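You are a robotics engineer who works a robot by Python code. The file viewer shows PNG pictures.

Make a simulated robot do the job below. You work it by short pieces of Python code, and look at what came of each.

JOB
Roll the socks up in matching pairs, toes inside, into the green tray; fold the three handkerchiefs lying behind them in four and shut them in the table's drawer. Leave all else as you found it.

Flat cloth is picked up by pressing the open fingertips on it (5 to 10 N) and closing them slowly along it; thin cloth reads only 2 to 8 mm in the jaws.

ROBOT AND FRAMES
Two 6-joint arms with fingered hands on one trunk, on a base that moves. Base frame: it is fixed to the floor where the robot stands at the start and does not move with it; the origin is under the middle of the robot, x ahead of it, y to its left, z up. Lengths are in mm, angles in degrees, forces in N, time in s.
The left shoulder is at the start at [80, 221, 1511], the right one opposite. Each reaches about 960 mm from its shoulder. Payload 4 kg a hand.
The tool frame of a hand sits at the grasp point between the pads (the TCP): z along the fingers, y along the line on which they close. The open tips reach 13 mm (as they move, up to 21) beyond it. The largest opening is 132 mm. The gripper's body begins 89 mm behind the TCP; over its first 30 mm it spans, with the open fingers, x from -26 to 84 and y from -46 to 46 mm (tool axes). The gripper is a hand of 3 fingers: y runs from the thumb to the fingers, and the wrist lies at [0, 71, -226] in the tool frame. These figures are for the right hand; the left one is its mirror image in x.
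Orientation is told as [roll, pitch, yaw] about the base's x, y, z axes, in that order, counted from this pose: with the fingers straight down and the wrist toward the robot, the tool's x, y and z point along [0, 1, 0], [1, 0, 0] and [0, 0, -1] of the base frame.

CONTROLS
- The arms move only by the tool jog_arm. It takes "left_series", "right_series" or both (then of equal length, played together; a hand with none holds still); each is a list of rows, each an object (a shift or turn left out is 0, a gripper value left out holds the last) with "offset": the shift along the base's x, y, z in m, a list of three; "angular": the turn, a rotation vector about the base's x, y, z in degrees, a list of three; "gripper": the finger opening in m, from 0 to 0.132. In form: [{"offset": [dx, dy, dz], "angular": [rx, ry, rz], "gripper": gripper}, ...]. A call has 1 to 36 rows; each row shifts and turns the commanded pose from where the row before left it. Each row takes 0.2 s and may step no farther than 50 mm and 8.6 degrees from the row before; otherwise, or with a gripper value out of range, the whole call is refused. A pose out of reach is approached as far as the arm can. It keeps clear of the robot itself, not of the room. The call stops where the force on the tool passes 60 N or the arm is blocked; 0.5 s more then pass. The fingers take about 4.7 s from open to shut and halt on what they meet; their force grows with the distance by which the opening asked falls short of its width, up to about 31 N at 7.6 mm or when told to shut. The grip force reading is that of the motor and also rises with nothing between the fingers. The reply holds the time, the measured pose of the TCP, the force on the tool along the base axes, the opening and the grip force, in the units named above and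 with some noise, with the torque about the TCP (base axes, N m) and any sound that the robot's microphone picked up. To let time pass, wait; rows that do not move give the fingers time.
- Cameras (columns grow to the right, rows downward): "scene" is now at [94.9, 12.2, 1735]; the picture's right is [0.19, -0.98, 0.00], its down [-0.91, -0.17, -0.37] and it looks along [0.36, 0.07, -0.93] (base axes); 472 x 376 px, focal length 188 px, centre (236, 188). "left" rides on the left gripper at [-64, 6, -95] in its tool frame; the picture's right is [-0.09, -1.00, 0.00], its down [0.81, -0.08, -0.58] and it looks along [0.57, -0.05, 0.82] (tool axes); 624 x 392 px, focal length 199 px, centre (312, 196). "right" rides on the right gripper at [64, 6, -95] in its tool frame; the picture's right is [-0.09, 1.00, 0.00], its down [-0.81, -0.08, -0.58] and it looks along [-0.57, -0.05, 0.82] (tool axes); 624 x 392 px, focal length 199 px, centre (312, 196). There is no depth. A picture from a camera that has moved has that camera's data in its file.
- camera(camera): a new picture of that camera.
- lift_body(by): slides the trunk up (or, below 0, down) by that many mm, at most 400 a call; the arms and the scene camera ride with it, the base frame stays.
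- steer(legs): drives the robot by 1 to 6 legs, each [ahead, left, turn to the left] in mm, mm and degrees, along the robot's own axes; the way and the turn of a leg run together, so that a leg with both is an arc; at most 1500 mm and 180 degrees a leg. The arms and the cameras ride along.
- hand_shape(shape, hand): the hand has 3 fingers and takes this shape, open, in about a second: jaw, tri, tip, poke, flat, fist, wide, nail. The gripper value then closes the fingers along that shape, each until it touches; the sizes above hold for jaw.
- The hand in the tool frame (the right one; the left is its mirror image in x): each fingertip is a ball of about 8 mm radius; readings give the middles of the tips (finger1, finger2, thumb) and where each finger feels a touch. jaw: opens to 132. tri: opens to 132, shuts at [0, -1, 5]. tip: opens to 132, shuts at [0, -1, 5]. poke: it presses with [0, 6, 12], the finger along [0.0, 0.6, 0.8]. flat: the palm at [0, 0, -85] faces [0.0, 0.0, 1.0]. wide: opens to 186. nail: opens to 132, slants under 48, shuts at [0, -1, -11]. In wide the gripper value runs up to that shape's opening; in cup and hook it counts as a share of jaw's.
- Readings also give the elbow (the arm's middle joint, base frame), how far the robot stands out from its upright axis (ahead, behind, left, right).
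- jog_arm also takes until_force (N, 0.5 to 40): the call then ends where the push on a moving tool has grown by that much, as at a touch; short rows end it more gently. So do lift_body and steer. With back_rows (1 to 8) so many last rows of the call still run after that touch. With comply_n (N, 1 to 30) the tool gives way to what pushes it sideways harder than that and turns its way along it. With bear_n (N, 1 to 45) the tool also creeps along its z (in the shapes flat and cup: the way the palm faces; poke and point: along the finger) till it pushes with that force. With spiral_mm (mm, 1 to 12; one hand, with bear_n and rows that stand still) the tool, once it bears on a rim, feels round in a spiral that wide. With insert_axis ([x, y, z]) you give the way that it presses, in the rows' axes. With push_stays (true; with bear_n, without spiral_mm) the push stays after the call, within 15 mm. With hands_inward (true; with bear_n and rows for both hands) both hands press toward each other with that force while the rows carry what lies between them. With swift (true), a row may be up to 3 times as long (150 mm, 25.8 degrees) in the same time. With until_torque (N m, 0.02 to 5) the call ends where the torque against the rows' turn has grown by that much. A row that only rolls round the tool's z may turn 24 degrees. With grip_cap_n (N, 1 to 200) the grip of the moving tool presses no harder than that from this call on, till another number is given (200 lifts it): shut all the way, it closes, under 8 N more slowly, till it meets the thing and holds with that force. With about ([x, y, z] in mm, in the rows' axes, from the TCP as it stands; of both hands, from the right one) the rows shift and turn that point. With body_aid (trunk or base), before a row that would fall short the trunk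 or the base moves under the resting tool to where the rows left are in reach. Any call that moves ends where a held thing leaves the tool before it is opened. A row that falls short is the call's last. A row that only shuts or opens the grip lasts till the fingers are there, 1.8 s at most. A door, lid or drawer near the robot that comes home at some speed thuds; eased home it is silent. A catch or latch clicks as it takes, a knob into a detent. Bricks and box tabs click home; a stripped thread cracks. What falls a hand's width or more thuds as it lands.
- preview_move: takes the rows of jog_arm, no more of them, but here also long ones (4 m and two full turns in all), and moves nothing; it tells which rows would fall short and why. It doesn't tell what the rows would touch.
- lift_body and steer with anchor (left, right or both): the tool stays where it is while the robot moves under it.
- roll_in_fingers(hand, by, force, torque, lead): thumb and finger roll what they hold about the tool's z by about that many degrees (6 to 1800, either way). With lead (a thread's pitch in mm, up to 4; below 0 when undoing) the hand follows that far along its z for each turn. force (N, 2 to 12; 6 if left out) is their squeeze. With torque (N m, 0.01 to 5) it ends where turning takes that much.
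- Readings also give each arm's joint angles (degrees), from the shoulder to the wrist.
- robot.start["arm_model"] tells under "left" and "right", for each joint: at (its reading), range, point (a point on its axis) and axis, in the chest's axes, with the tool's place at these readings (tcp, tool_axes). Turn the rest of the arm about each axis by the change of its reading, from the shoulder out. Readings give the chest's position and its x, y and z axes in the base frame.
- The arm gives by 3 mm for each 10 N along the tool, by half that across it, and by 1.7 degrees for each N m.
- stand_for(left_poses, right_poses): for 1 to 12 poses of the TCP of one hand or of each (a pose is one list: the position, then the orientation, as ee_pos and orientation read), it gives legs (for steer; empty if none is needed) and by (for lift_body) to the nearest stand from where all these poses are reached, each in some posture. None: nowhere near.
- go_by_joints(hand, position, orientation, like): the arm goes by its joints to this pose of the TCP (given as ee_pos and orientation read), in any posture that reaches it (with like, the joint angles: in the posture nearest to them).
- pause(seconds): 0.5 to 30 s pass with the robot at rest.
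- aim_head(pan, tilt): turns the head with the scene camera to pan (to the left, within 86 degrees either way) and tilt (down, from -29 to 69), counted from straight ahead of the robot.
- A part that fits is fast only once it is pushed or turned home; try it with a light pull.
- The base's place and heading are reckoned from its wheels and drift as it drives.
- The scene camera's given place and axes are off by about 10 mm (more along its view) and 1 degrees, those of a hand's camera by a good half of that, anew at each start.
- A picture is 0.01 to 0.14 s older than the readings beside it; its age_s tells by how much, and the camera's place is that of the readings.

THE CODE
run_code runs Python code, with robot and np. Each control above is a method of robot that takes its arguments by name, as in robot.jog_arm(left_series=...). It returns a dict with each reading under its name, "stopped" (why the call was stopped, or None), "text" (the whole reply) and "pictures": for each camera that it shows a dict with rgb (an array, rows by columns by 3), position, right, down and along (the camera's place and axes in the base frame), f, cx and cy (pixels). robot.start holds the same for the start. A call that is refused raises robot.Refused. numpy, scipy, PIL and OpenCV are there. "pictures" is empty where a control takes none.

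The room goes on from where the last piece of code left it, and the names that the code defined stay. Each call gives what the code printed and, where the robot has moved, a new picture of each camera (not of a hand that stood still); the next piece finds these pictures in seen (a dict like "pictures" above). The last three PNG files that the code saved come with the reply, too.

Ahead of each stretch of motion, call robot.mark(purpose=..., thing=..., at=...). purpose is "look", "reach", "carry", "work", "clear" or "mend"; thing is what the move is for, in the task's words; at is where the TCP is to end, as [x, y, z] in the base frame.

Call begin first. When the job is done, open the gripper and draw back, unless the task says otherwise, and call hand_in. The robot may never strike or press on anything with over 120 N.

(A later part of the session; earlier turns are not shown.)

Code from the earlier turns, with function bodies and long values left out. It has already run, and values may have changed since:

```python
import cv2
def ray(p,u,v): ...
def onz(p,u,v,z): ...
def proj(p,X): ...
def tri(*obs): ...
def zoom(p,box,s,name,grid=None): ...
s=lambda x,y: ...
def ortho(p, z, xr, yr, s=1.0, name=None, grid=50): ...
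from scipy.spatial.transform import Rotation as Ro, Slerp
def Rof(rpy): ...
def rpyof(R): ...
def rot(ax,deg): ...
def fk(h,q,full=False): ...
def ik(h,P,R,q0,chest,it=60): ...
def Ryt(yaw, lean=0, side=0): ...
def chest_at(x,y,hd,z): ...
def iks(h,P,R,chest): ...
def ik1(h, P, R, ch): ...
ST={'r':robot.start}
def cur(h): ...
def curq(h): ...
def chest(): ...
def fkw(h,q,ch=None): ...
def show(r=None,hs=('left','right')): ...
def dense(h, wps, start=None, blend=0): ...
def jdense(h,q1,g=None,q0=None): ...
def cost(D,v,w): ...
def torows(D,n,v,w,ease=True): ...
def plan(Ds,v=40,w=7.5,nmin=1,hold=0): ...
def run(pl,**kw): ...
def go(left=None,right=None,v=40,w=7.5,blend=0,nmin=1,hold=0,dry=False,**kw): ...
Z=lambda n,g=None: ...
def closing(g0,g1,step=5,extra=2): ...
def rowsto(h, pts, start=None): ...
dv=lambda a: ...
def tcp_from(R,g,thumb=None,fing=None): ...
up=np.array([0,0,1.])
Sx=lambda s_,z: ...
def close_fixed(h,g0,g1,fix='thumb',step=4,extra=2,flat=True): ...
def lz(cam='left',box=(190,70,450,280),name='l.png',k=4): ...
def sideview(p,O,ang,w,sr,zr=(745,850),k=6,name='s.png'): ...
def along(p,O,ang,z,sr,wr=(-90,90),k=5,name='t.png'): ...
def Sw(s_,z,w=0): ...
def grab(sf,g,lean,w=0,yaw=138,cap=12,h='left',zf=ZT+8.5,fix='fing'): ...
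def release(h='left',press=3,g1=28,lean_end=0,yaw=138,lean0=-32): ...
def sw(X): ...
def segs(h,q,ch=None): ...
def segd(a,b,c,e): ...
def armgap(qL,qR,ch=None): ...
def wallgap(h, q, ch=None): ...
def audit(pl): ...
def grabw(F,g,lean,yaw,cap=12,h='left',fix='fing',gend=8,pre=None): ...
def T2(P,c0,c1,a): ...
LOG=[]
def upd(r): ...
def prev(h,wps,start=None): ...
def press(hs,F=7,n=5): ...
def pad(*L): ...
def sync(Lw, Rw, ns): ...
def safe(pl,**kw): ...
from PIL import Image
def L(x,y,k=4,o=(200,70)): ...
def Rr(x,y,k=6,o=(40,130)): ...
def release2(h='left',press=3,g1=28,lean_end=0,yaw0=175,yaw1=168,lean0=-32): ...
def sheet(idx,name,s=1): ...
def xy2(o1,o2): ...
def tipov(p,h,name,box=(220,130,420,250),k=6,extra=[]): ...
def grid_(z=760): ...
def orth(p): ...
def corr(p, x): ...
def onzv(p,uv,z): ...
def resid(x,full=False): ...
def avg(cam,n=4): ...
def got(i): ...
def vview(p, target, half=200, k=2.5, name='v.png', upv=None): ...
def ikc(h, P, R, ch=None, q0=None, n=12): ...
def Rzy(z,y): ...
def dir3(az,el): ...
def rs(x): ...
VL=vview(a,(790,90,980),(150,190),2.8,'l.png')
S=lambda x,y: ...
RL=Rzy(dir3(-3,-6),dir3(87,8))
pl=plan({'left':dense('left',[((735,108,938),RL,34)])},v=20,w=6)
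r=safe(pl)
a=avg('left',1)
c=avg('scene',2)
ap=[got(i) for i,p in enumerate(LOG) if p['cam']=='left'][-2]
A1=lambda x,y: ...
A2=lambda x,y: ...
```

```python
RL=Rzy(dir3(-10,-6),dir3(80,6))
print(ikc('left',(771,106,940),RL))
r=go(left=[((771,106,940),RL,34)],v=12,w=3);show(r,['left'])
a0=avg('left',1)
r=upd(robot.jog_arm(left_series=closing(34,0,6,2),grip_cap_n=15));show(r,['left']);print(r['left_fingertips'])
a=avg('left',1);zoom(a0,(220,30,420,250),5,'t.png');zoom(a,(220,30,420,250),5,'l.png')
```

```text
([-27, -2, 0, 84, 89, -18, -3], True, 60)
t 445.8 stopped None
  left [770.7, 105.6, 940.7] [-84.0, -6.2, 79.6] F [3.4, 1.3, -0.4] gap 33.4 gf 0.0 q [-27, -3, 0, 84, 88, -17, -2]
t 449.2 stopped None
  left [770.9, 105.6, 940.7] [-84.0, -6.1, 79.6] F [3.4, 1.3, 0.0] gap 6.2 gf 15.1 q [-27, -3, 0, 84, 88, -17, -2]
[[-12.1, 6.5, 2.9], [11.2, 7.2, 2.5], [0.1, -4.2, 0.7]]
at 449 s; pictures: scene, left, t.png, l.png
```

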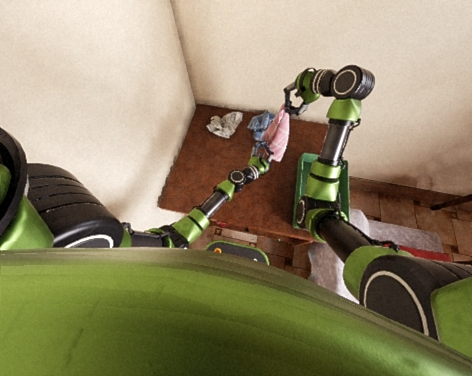

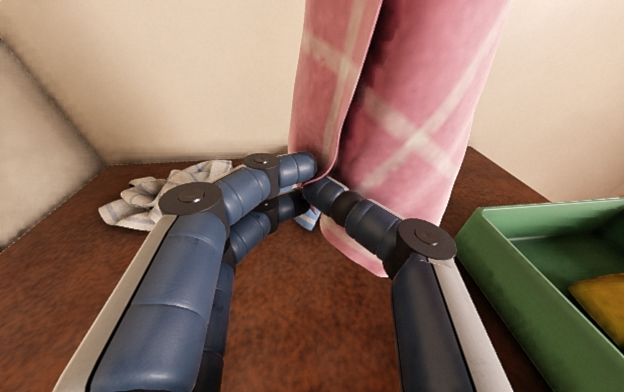

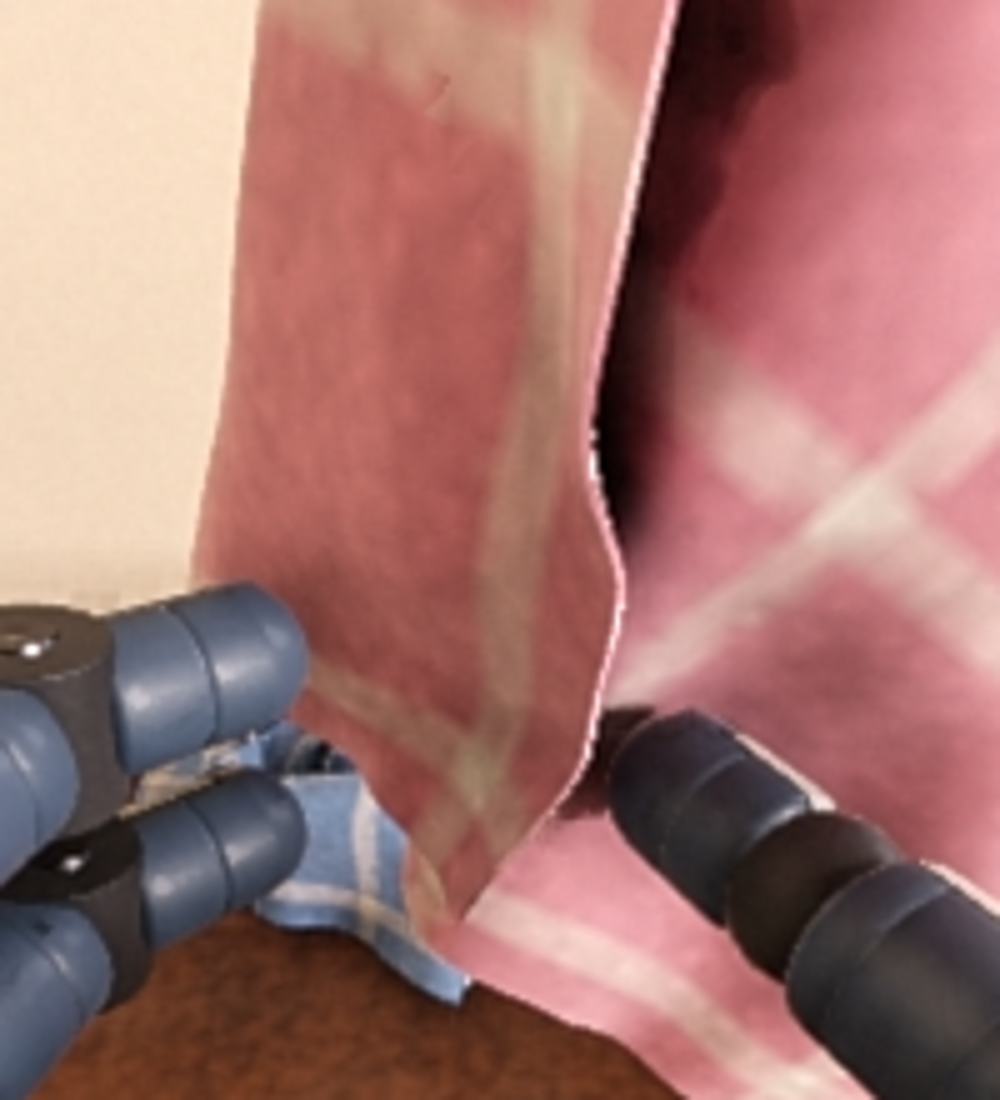

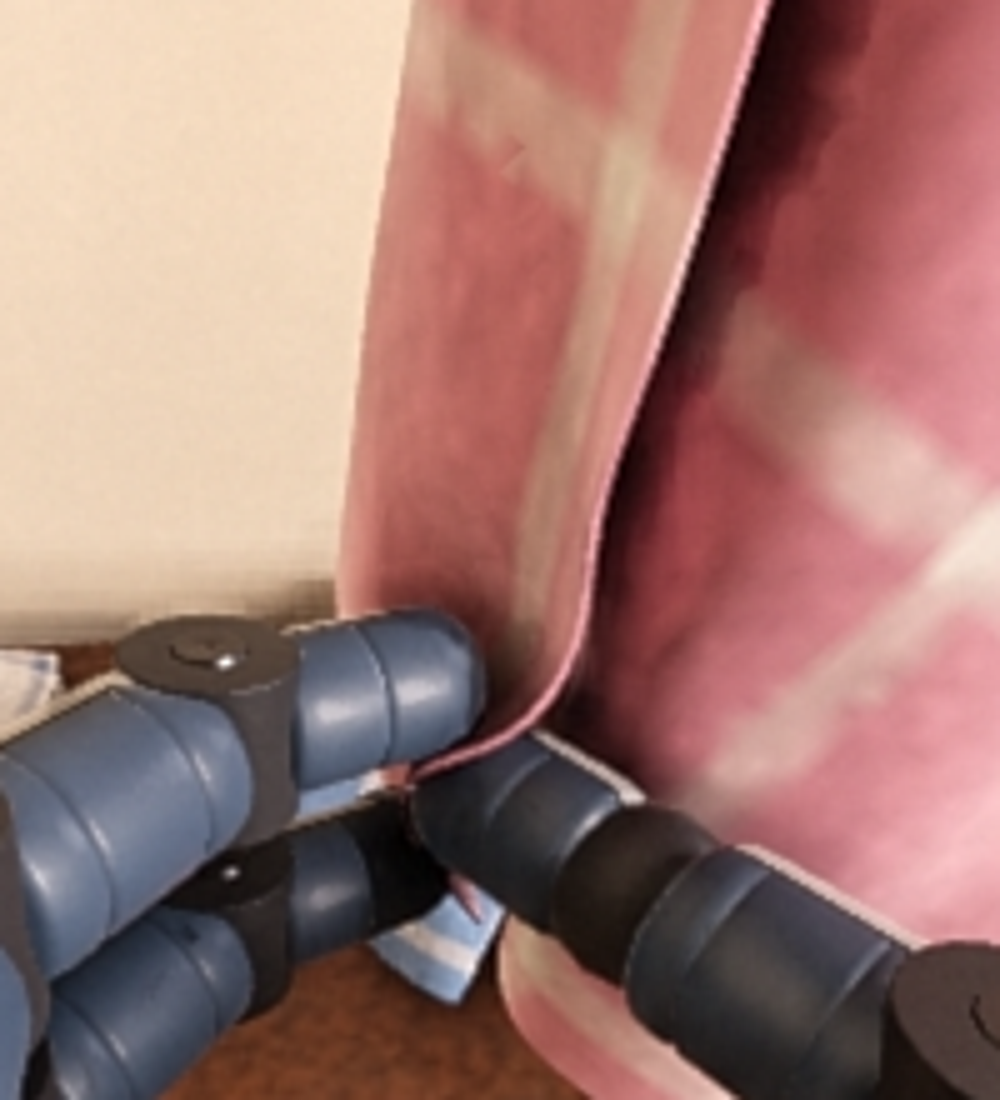

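```python
robot.mark(purpose='work',thing='pink handkerchief',at=[735,312,1100])
RLf=Ryt(-15,-28,8);RRf=Ryt(-158,26)
Lw=[((752,235,1010),Ro.from_rotvec(Ro.from_matrix(RLf@cur('left')[1].T).as_rotvec()*.5).as_matrix()@cur('left')[1]),((735,312,1100),RLf)]
Rw=[((760,72,1130),Ryt(-146,24)),((715,88,1085),RRf)]
print(ikc('left',*Lw[1]),ikc('right',*Rw[1]))
pl=sync(Lw,Rw,[9,9])
r=safe(pl);show(r)
r=upd(robot.pause(seconds=1))
a=avg('left',1);b=avg('right',1);c=avg('scene',2);zoom(c,(190,80,320,200),8,'s.png')
```

```text
([2, 24, 0, 126, 18, -115, 4], False, 0) ([-16, 4, 0, 126, 12, -65, 170], True, 2)
rows 20 min arm gap 112 (row 6), wall gap 143, min z L 943 R 1085
left hand would fall short: row 14, 15, 16, 17, 18, 19 (row 14: joint 5 at its end (1 is at the shoulder); short by 15.0 mm and 6.0 degrees; no clear posture reaches the last pose from here; it does with the base -141.0 mm ahead and 141.0 to the left and the trunk moved by 150.0; with body_aid the robot looks for a place from which the rows are in reach)
left fingertips at the last pose, as now bent (base frame): [[739.0, 299.0, 1102.0], [745.0, 322.0, 1098.0], [732.0, 313.0, 1098.0]]
right fingertips at the last pose, as now bent (base frame): [[713.0, 76.0, 1077.0], [705.0, 98.0, 1078.0], [721.0, 92.0, 1086.0]]
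Traceback (most recent call last):
  File "code149", line 7, in <module>
    r=safe(pl);show(r)
  File "code66", line 21, in safe
    if 'every row' not in t: print(t);raise RuntimeError('short')
                                      ^^^^^^^^^^^^^^^^^^^^^^^^^^^
RuntimeError: short
at 449 s; pictures: scene
```

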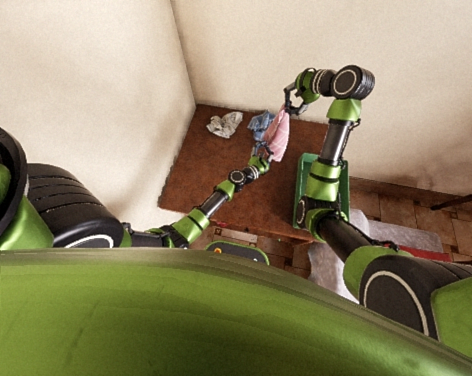

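```python
bx,by,hd=ST['r']['robot x, y, heading']
for cz in(1436,1520):
  ch=chest_at(bx,by,hd,cz)
  for P in[(735,312,1090),(690,308,1030),(850,325,915),(700,310,800),(620,300,800)]:
    out=[]
    for L_ in(-20,-30,-45,-60,-75):
        q,ok,m=ik('left',np.array(P,float),Ryt(-20,L_,5),[0,10,0,100,10,-80,0],ch);out.append((L_,int(q[5]),int(q[1]),int(q[3]),'ok' if ok else 'NO'))
    print(cz,P,out)
  for P in[(715,88,1080),(670,84,1020),(830,100,915),(680,86,800),(600,76,800)]:
    out=[]
    for L_ in(0,15,30,45):
        q,ok,m=ik1('right',np.array(P,float),Ryt(-150,L_),ch);out.append((L_,int(q[5]),int(q[6]),int(q[3]),'ok' if ok else 'NO'))
    print(cz,'R',P,out)
```

```text
1436 (735, 312, 1090) [(-20, -115, 28, 127, 'NO'), (-30, -115, 21, 124, 'NO'), (-45, -115, 11, 126, 'NO'), (-60, -113, 1, 130, 'ok'), (-75, -90, -8, 131, 'ok')]
1436 (690, 308, 1030) [(-20, -115, 16, 123, 'NO'), (-30, -115, 10, 124, 'NO'), (-45, -115, 0, 127, 'NO'), (-60, -102, -10, 130, 'ok'), (-75, -78, -19, 130, 'ok')]
1436 (850, 325, 915) [(-20, -115, 34, 61, 'NO'), (-30, -111, 27, 73, 'ok'), (-45, -98, 17, 84, 'ok'), (-60, -81, 9, 89, 'ok'), (-75, -61, 3, 88, 'ok')]
1436 (700, 310, 800) [(-20, -110, 9, 80, 'ok'), (-30, -101, 3, 87, 'ok'), (-45, -84, -5, 93, 'ok'), (-60, -63, -11, 93, 'ok'), (-75, -41, -15, 87, 'ok')]
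1436 (620, 300, 800) [(-20, -112, -2, 94, 'ok'), (-30, -101, -8, 99, 'ok'), (-45, -82, -16, 103, 'ok'), (-60, -60, -23, 101, 'ok'), (-75, -36, -26, 95, 'ok')]
1436 R (715, 88, 1080) [(0, -94, 166, 112, 'ok'), (15, -79, 164, 121, 'ok'), (30, -61, 158, 125, 'ok'), (45, -42, 144, 125, 'ok')]
1436 R (670, 84, 1020) [(0, -87, 165, 116, 'ok'), (15, -71, 161, 123, 'ok'), (30, -52, 152, 125, 'ok'), (45, -34, 130, 123, 'ok')]
1436 R (830, 100, 915) [(0, -61, 157, 70, 'ok'), (15, -49, 150, 79, 'ok'), (30, -35, 135, 83, 'ok'), (45, -26, 97, 81, 'ok')]
1436 R (680, 86, 800) [(0, -52, 157, 85, 'ok'), (15, -36, 143, 89, 'ok'), (30, -24, 108, 88, 'ok'), (45, -29, 58, 80, 'ok')]
1436 R (600, 76, 800) [(0, -52, 158, 98, 'ok'), (15, -35, 144, 100, 'ok'), (30, -24, 104, 97, 'ok'), (45, -32, 55, 89, 'ok')]
1520 (735, 312, 1090) [(-20, -115, 20, 107, 'NO'), (-30, -115, 14, 111, 'NO'), (-45, -115, 4, 117, 'NO'), (-60, -98, -4, 121, 'ok'), (-75, -75, -13, 120, 'ok')]
1520 (690, 308, 1030) [(-20, -115, 10, 107, 'NO'), (-30, -115, 4, 111, 'NO'), (-45, -108, -5, 117, 'ok'), (-60, -87, -14, 119, 'ok'), (-75, -63, -21, 117, 'ok')]
1520 (850, 325, 915) [(-20, -100, 37, 42, 'ok'), (-30, -96, 28, 57, 'ok'), (-45, -84, 17, 69, 'ok'), (-60, -67, 10, 73, 'ok'), (-75, -47, 6, 71, 'ok')]
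1520 (700, 310, 800) [(-20, -94, 13, 61, 'ok'), (-30, -86, 6, 69, 'ok'), (-45, -69, -1, 74, 'ok'), (-60, -49, -6, 73, 'ok'), (-75, -27, -7, 64, 'ok')]
1520 (620, 300, 800) [(-20, -98, 0, 77, 'ok'), (-30, -87, -5, 82, 'ok'), (-45, -68, -13, 85, 'ok'), (-60, -46, -17, 82, 'ok'), (-75, -23, -18, 73, 'ok')]
1520 R (715, 88, 1080) [(0, -82, 163, 106, 'ok'), (15, -66, 159, 113, 'ok'), (30, -48, 149, 116, 'ok'), (45, -32, 125, 113, 'ok')]
1520 R (670, 84, 1020) [(0, -74, 162, 108, 'ok'), (15, -57, 156, 113, 'ok'), (30, -39, 141, 114, 'ok'), (45, -28, 105, 110, 'ok')]
1520 R (830, 100, 915) [(0, -46, 152, 53, 'ok'), (15, -36, 140, 64, 'ok'), (30, -25, 111, 66, 'ok'), (45, -28, 62, 61, 'ok')]
1520 R (680, 86, 800) [(0, -37, 150, 66, 'ok'), (15, -24, 126, 70, 'ok'), (30, -22, 70, 66, 'ok'), (45, -40, 34, 55, 'ok')]
1520 R (600, 76, 800) [(0, -38, 153, 81, 'ok'), (15, -24, 127, 82, 'ok'), (30, -23, 68, 77, 'ok'), (45, -41, 34, 66, 'ok')]
at 449 s; pictures: none, as the robot has not moved
```

```python
RLf=Ryt(-22,-64,6);RRf=Ryt(-150,28)
def mid(Ra,Rb,t=.5): return Ro.from_rotvec(Ro.from_matrix(Rb@Ra.T).as_rotvec()*t).as_matrix()@Ra
Lw=[((752,235,1010),mid(cur('left')[1],RLf)),((735,312,1095),RLf)]
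Rw=[((760,72,1130),Ryt(-143,25)),((715,88,1082),RRf)]
pl=sync(Lw,Rw,[8,8])
r=safe(pl);show(r)
r=upd(robot.pause(seconds=1))
a=avg('left',1);b=avg('right',1);c=avg('scene',2);zoom(c,(190,80,320,200),8,'s.png')
```

```text
rows 18 min arm gap 124 (row 4), wall gap 140, min z L 943 R 1082
t 453.6 stopped None
  left [735.3, 311.7, 1094.3] [-13.8, -63.0, -9.6] F [3.8, 0.5, -0.4] gap 2.6 gf 15.7 q [3, 0, 0, 132, 14, -110, -11]
  right [715.0, 88.4, 1081.8] [0.2, 27.8, -149.8] F [-0.8, 0.7, 1.1] gap 6.6 gf 14.9 q [-12, 3, 0, 126, 24, -65, 160]
at 455 s; pictures: scene, right, left, s.png
```

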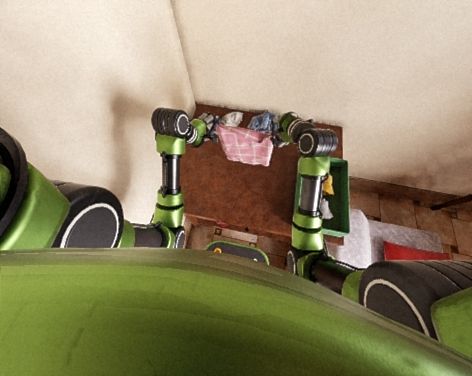

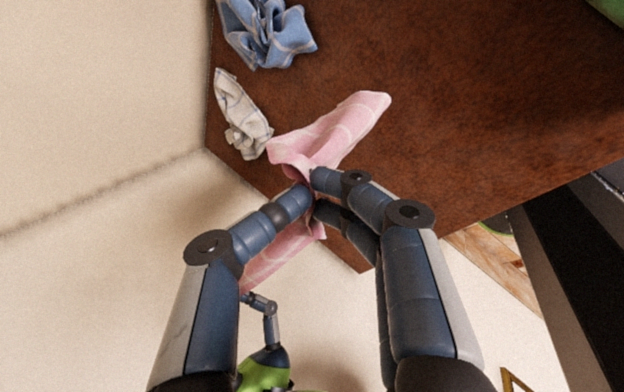

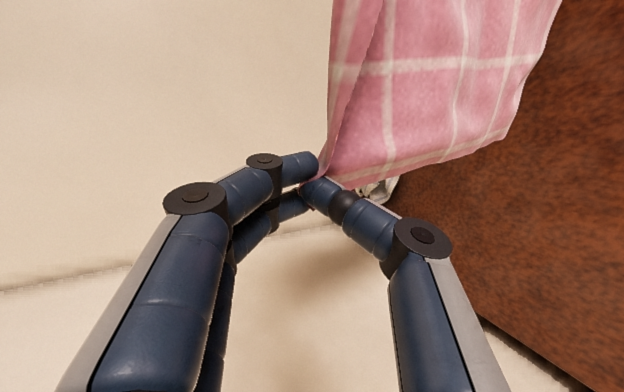

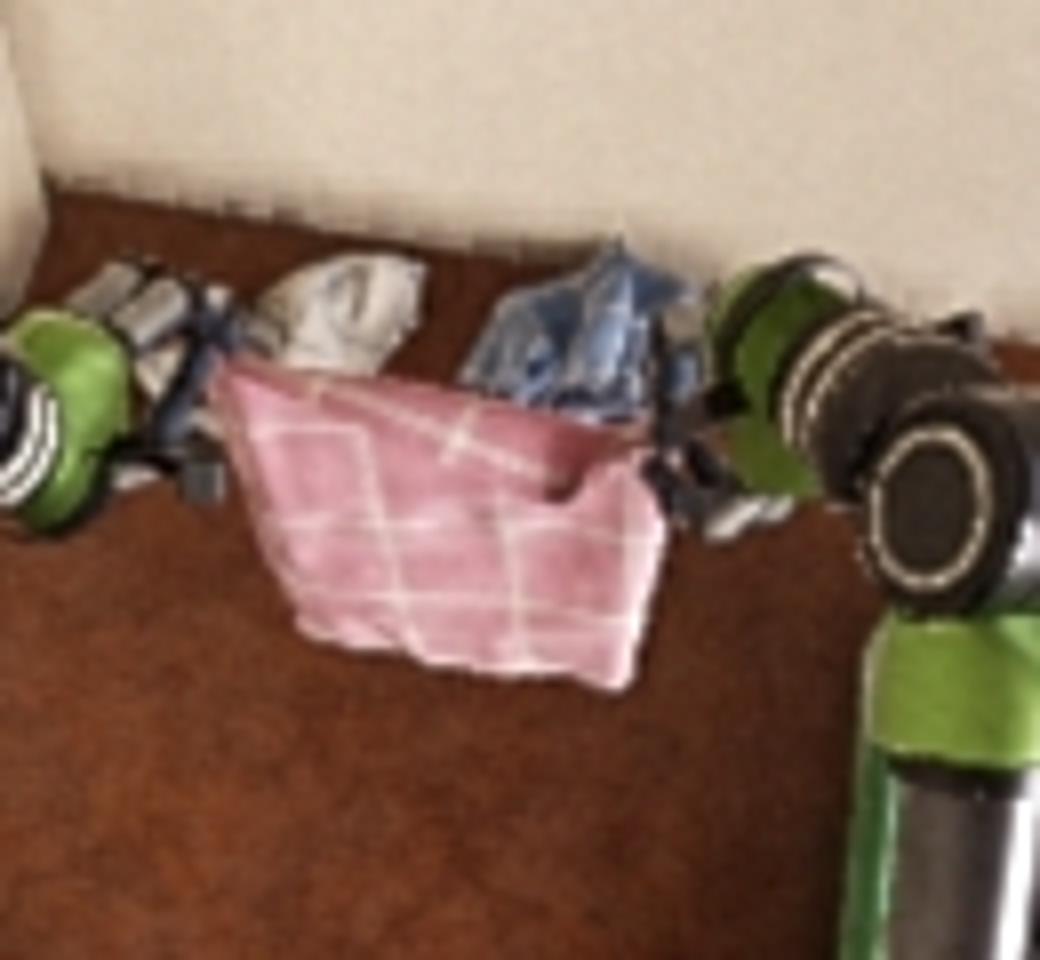

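```python
def pview(p,O,ex,ey,xr,yr,k,name,grid=50):
    ss=np.arange(xr[0],xr[1],1/k);ts=np.arange(yr[1],yr[0],-1/k);S_,T_=np.meshgrid(ss,ts)
    W=np.array(O,float)+S_[...,None]*ex+T_[...,None]*ey
    uv=proj(p,W).astype(np.float32);uv[(W-p['position'])@p['along']<1]=-99
    im=cv2.remap(np.ascontiguousarray(p['rgb']),uv[...,0]-.5,uv[...,1]-.5,cv2.INTER_CUBIC);ov=im.copy()
    for x in range(int(np.ceil(xr[0]/grid))*grid,xr[1],grid):
        cc=int((x-xr[0])*k);cv2.line(ov,(cc,0),(cc,im.shape[0]),(255,255,255),1);[cv2.putText(q,str(x),(cc+2,12),0,.45,(0,255,255),1) for q in(im,ov)]
    for z in range(int(np.ceil(yr[0]/grid))*grid,yr[1],grid):
        cc=int((yr[1]-z)*k);cv2.line(ov,(0,cc),(im.shape[1],cc),(255,255,255),1);[cv2.putText(q,str(z),(2,cc-2),0,.45,(0,255,255),1) for q in(im,ov)]
    Image.fromarray(cv2.addWeighted(im,.8,ov,.2,0)).save(name)
ey_=dv(-95.3)
c=avg('scene',4)
pview(c,(738,200,0),ey_,up,(-190,190),(760,1140),2.5,'s.png');pview(a,(738,200,0),ey_,up,(-190,190),(760,1140),2.5,'l.png');zoom(b,(220,70,420,310),4.5,'r.png')
```

```text
at 456 s; pictures: s.png, l.png, r.png
```

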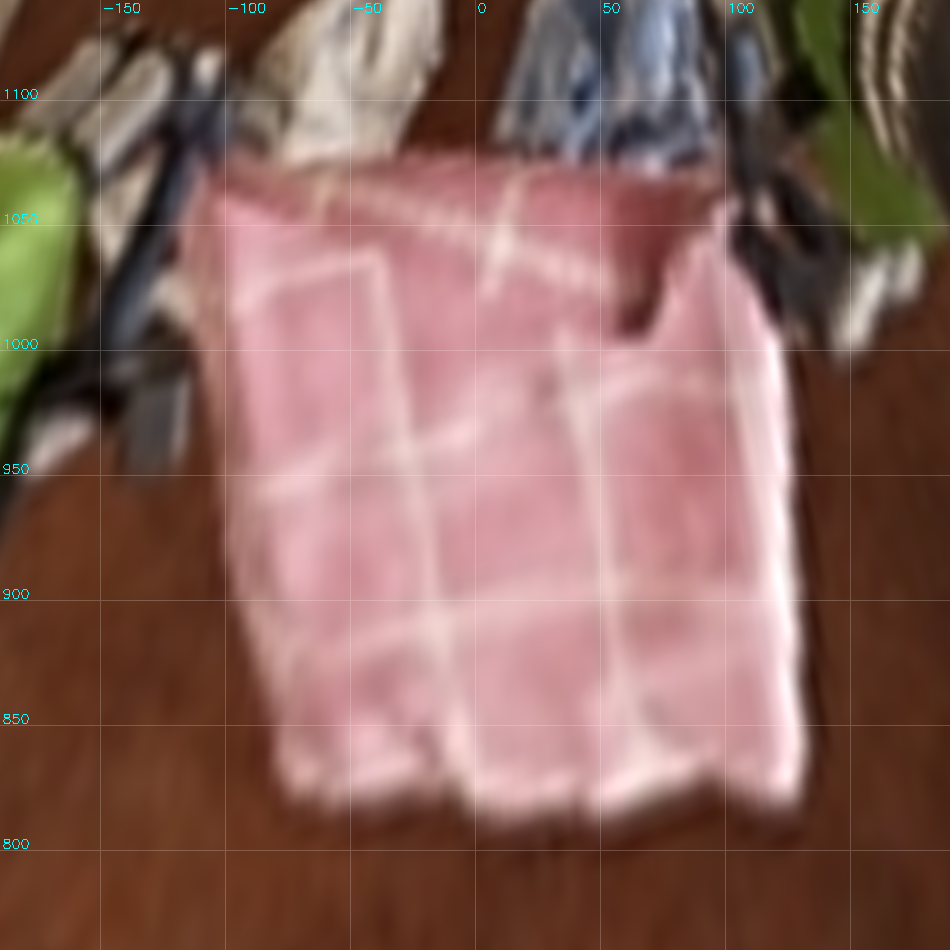

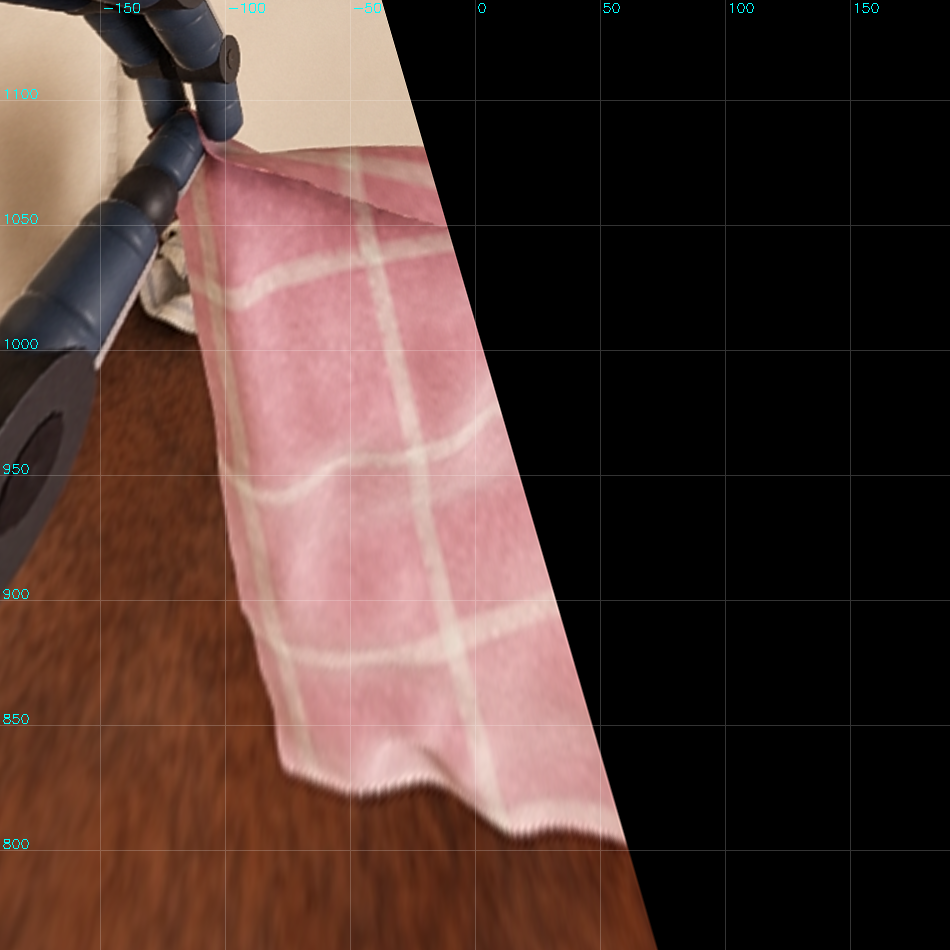

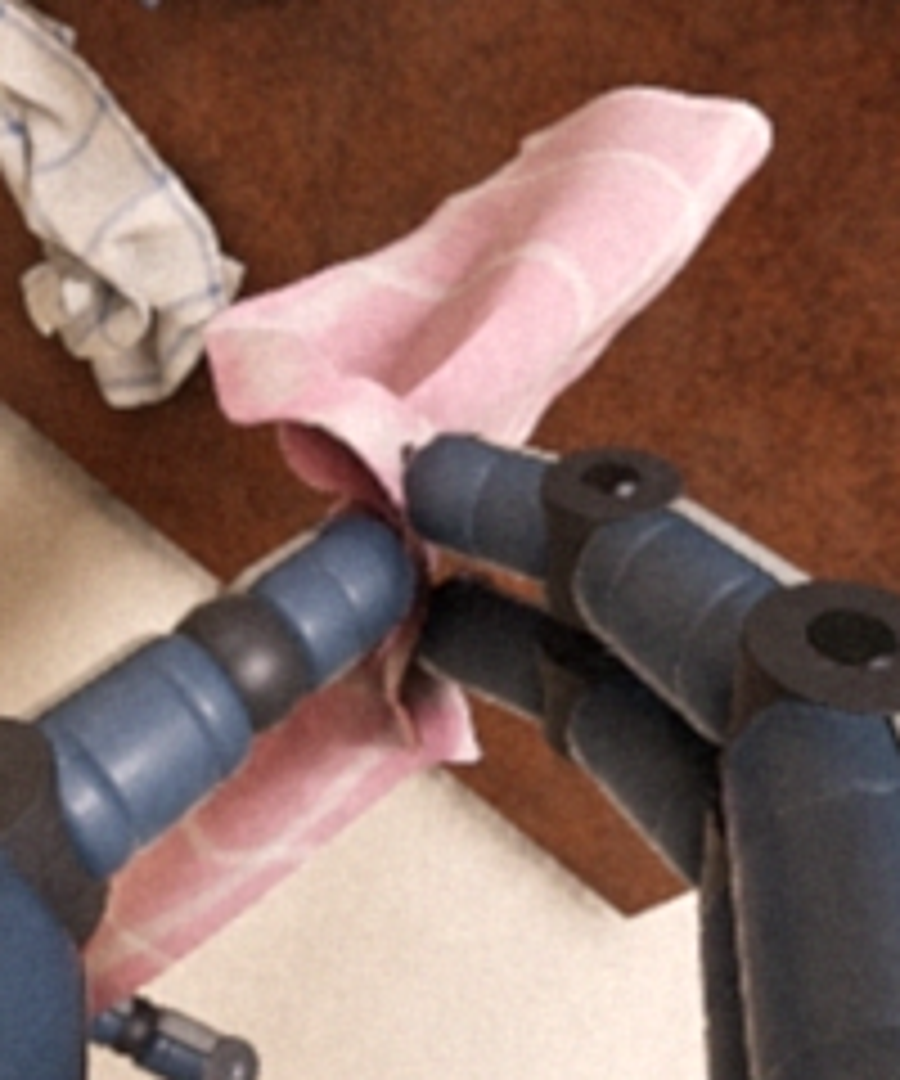

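```python
robot.mark(purpose='work',thing='pink handkerchief',at=[690,150,975])
RLh=Ryt(-50,-68,0)
Lw=[((765,255,1150),RLh)];Rw=[((700,150,985),Ryt(-135,30),None)]
print(ikc('left',*Lw[0]),ikc('right',*Rw[0][:2]))
pl=sync(Lw,Rw,[8]);r=safe(pl);show(r)
RRg=Rzy(dir3(40,-6),dir3(-50,6));Pg=np.array([645,105,915.])
print(ikc('right',Pg,RRg,n=30))
r=upd(robot.jog_arm(right_series=Z(2,34)))
pl=plan({'right':dense('right',[((660,110,965),mid(cur('right')[1],RRg,.35),34),(Pg,RRg,34)],blend=20)},v=25,w=8)
r=safe(pl);show(r)
r=upd(robot.pause(seconds=1))
a=avg('left',1);b=avg('right',1);c=avg('scene',2);zoom(c,(190,80,300,190),9,'s.png');zoom(b,(180,0,440,260),4,'r.png')
```

```text
([4, 13, 0, 123, 23, -115, -35], True, 0) ([-15, -1, 0, 112, 42, -53, 138], True, 14)
rows 10 min arm gap 111 (row 9), wall gap 129, min z L 1096 R 985
t 458.3 stopped None
  left [765.0, 255.3, 1149.9] [-0.2, -68.0, -49.9] F [4.0, 0.0, -0.3] gap 2.4 gf 15.0 q [4, 13, 0, 124, 23, -115, -35]
  right [699.3, 150.1, 984.4] [-0.2, 30.2, -135.1] F [-0.9, 0.9, 1.4] gap 6.6 gf 14.8 q [-15, -2, 0, 113, 43, -53, 138]
([5, -9, 0, 86, 82, -89, -14], True, 26)
rows 15 min arm gap 118 (row 0), wall gap 131, min z L 1150 R 915
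t 463.3 stopped None
  left [765.1, 255.1, 1149.8] [-0.2, -68.0, -49.8] F [4.0, -0.1, -0.3] gap 2.4 gf 15.3 q [4, 13, 0, 124, 23, -115, -35]
  right [645.6, 105.3, 915.4] [83.7, -5.8, -49.6] F [-2.5, 2.1, 2.1] gap 34.8 gf 0.0 q [5, -9, 0, 87, 82, -89, -13]
at 464 s; pictures: scene, right, left, s.png, r.png
```

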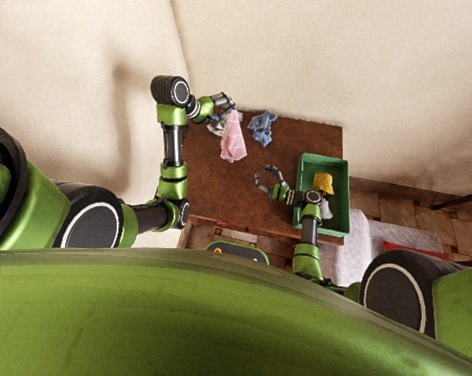

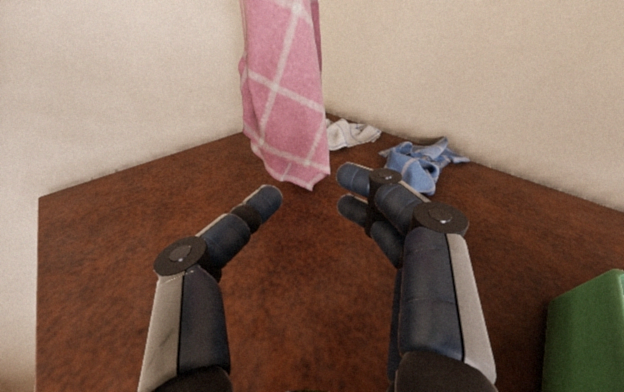

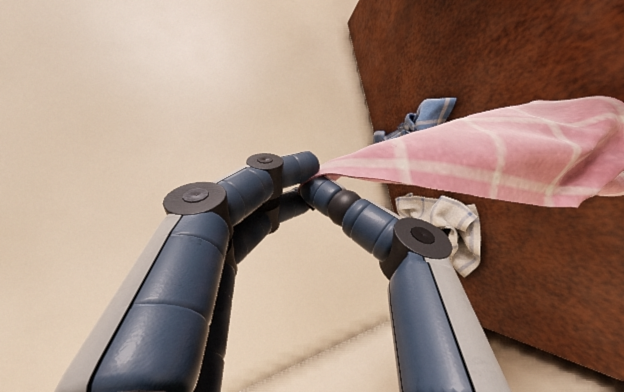

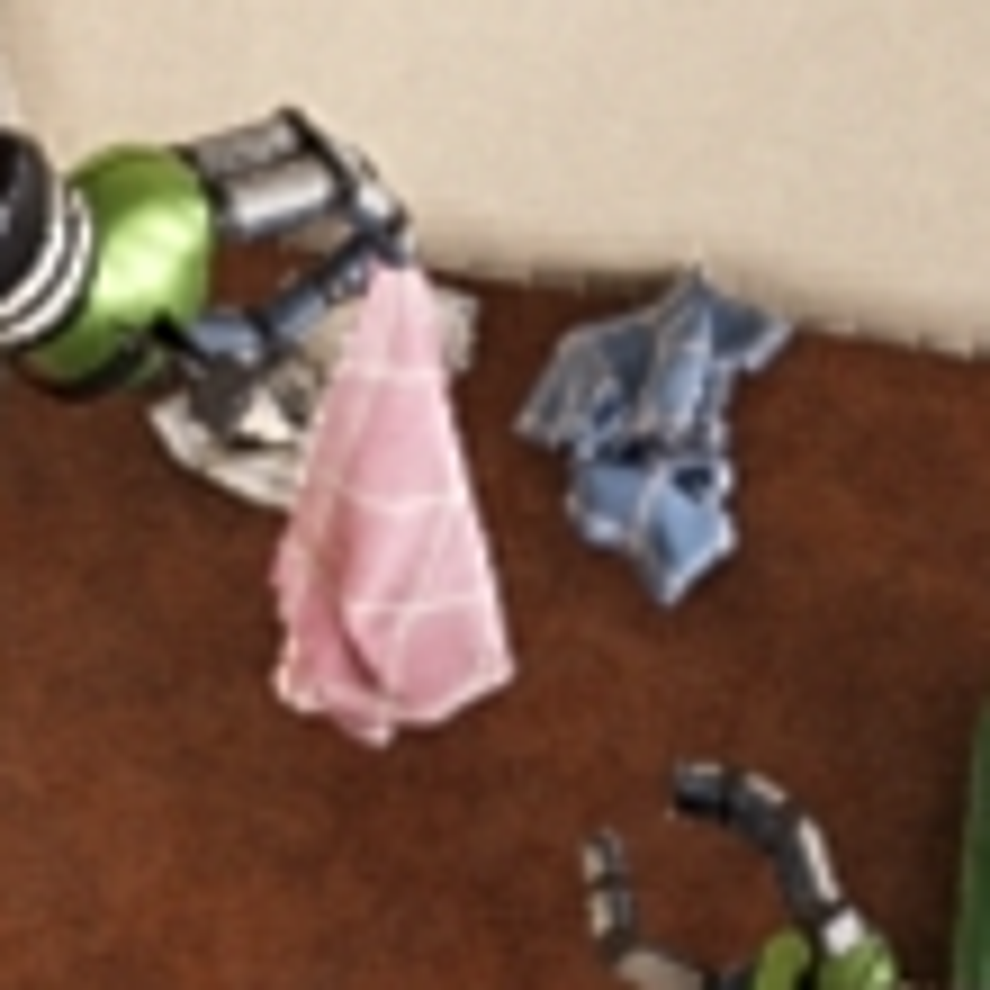

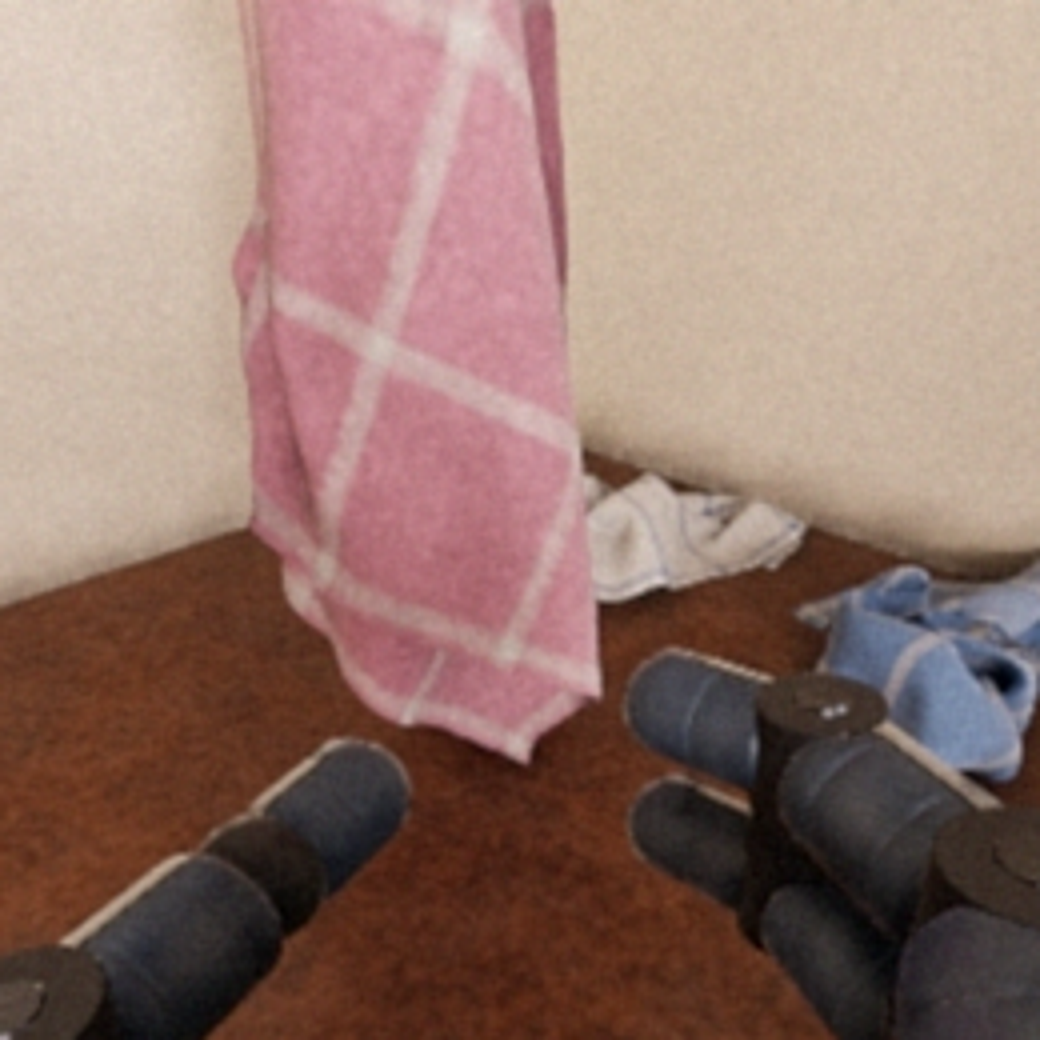

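```python
a=avg('left',2);b=avg('right',2);c=avg('scene',3)
zoom(a,(440,70,624,230),5.5,'l.png');zoom(c,(210,95,260,170),14,'s.png');zoom(b,(220,0,350,200),5,'r.png')
```

```text
at 464 s; pictures: l.png, s.png, r.png
```

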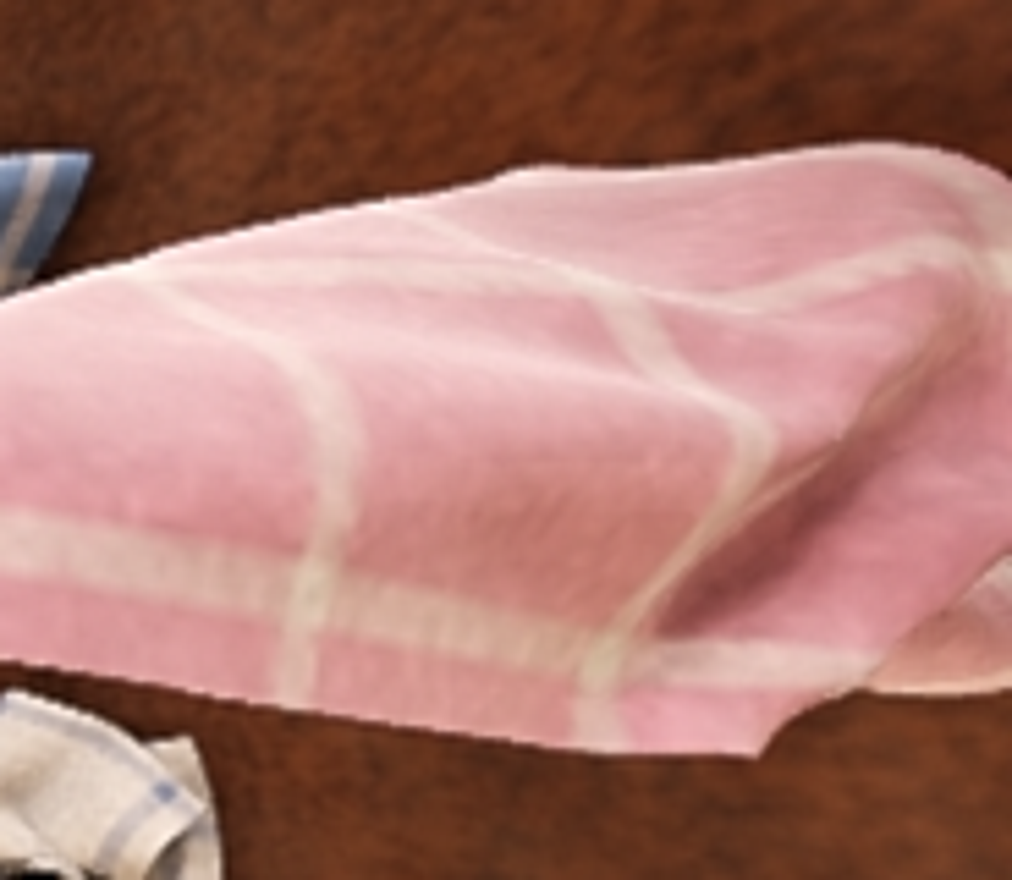

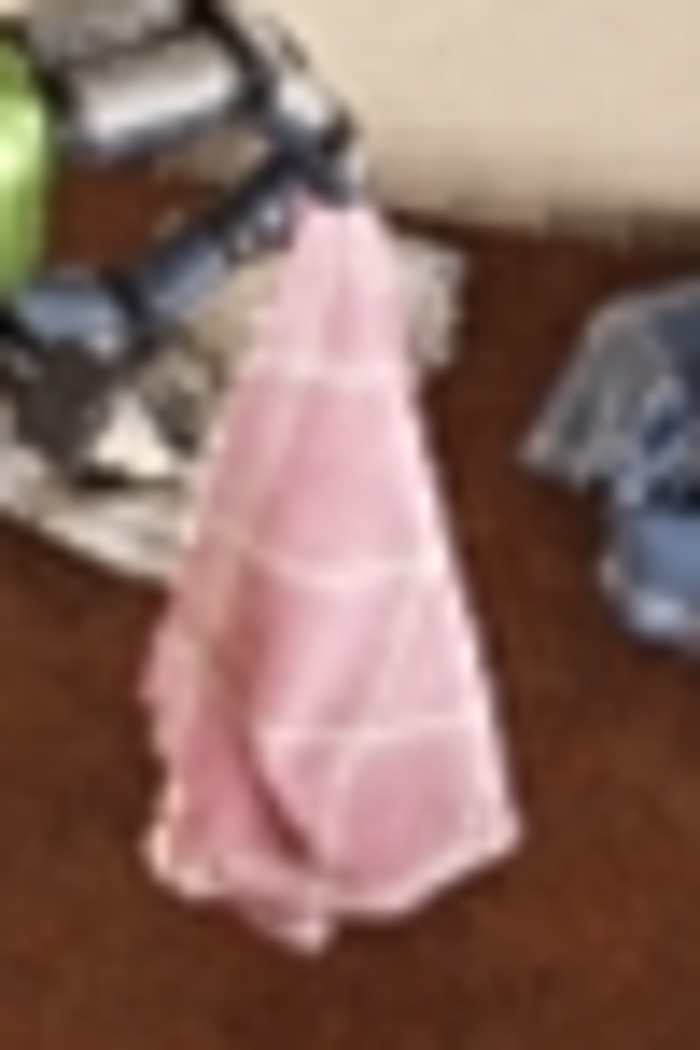

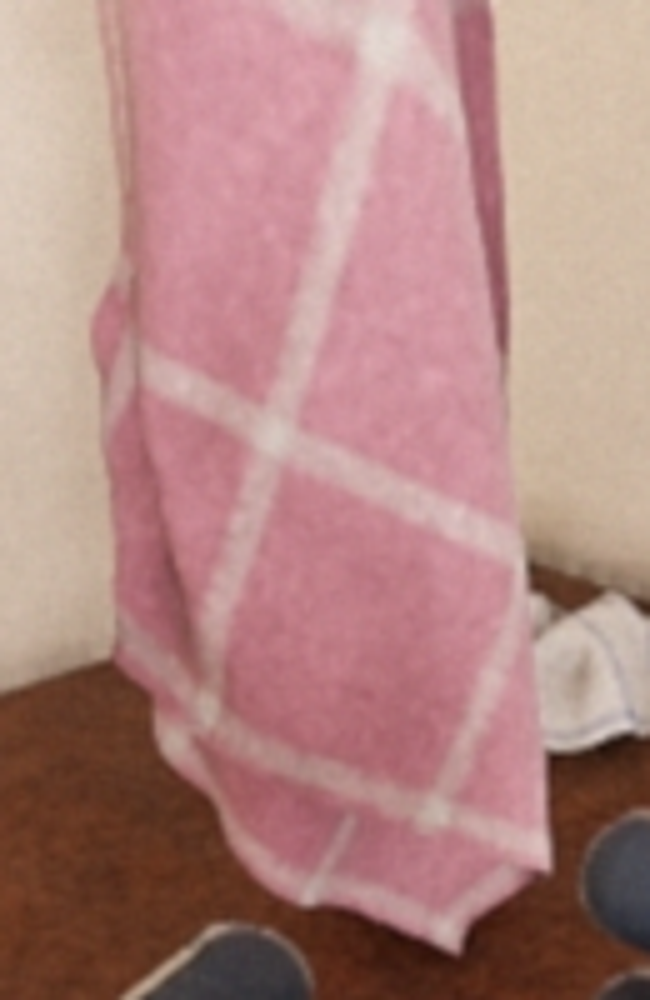

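```python
S=lambda x,y:(c,210+x/14,95+y/14);B=lambda x,y:(b,220+x/5,y/5);A=lambda x,y:(a,440+x/5.5,70+y/5.5)
print('kink',tri(S(145,690),B(93,330),A(760,755)))
print('C1',tri(S(150,860),B(115,655)))
print('fold',tri(S(520,835),B(550,870)))
print('C4',tri(S(315,950),B(460,952)))
print('cross',tri(S(350,738),B(275,440)))
print('cross low',tri(S(320,895),B(205,715)))
```

```text
kink (array([743.52939115, 304.61427269, 953.48657375]), [0.5340701924384288, 0.9527641165751767, 0.44325901999820183])
C1 (array([731.1229278 , 306.81620817, 872.90453976]), [0.676561348778804, 0.6765613487787293])
fold (array([785.40203973, 181.34333761, 824.49580611]), [0.8476389121356783, 0.8476389121354816])
C4 (array([802.42996306, 250.20205556, 731.31170285]), [18.29664188856422, 18.296641888564213])
cross (array([742.94992663, 239.03667791, 938.94421617]), [0.4308317716275174, 0.4308317716276797])
cross low (array([718.51993289, 246.99110128, 878.88035941]), [0.9603872333455641, 0.9603872333454747])
at 464 s; pictures: none, as the robot has not moved
```

```python
RLh=Rzy(dir3(-18,-35),dir3(70,8));RRg=Rzy(dir3(22,-6),dir3(-68,6))
Lw=[((770,220,1170),RLh)];Rw=[((655,120,915),RRg,34)]
print(ikc('left',*Lw[0],n=30),ikc('right',*Rw[0][:2]))
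pl=plan({'left':dense('left',Lw),'right':dense('right',Rw)},v=25,w=6);r=safe(pl);show(r)
r=upd(robot.pause(seconds=1))
a=avg('left',1);b=avg('right',1);c=avg('scene',2);zoom(c,(205,80,295,190),9,'s.png');zoom(b,(180,0,440,260),4,'r.png')
```

```text
([-4, 11, 0, 128, 46, -94, 76], False, 0) ([-7, -16, 0, 92, 88, -60, -12], True, 28)
plan left n 18 margin 0 bad rows [0, 1, 2, 3] [ -4.  11.   0. 128.  46. -94.  76.]
rows 18 min arm gap 230 (row 14), wall gap 131, min z L 1150 R 915
t 468.5 stopped None
  left [770.0, 219.4, 1170.6] [-54.7, -6.5, 67.6] F [3.2, 1.8, -0.2] gap 2.2 gf 14.5 q [-5, 11, 0, 128, 45, -94, 76]
  right [655.8, 120.4, 914.7] [84.1, -6.0, -66.9] F [-3.2, 2.3, 1.3] gap 34.8 gf 0.1 q [-7, -16, 0, 92, 88, -60, -12]
at 470 s; pictures: scene, right, left, s.png, r.png
```

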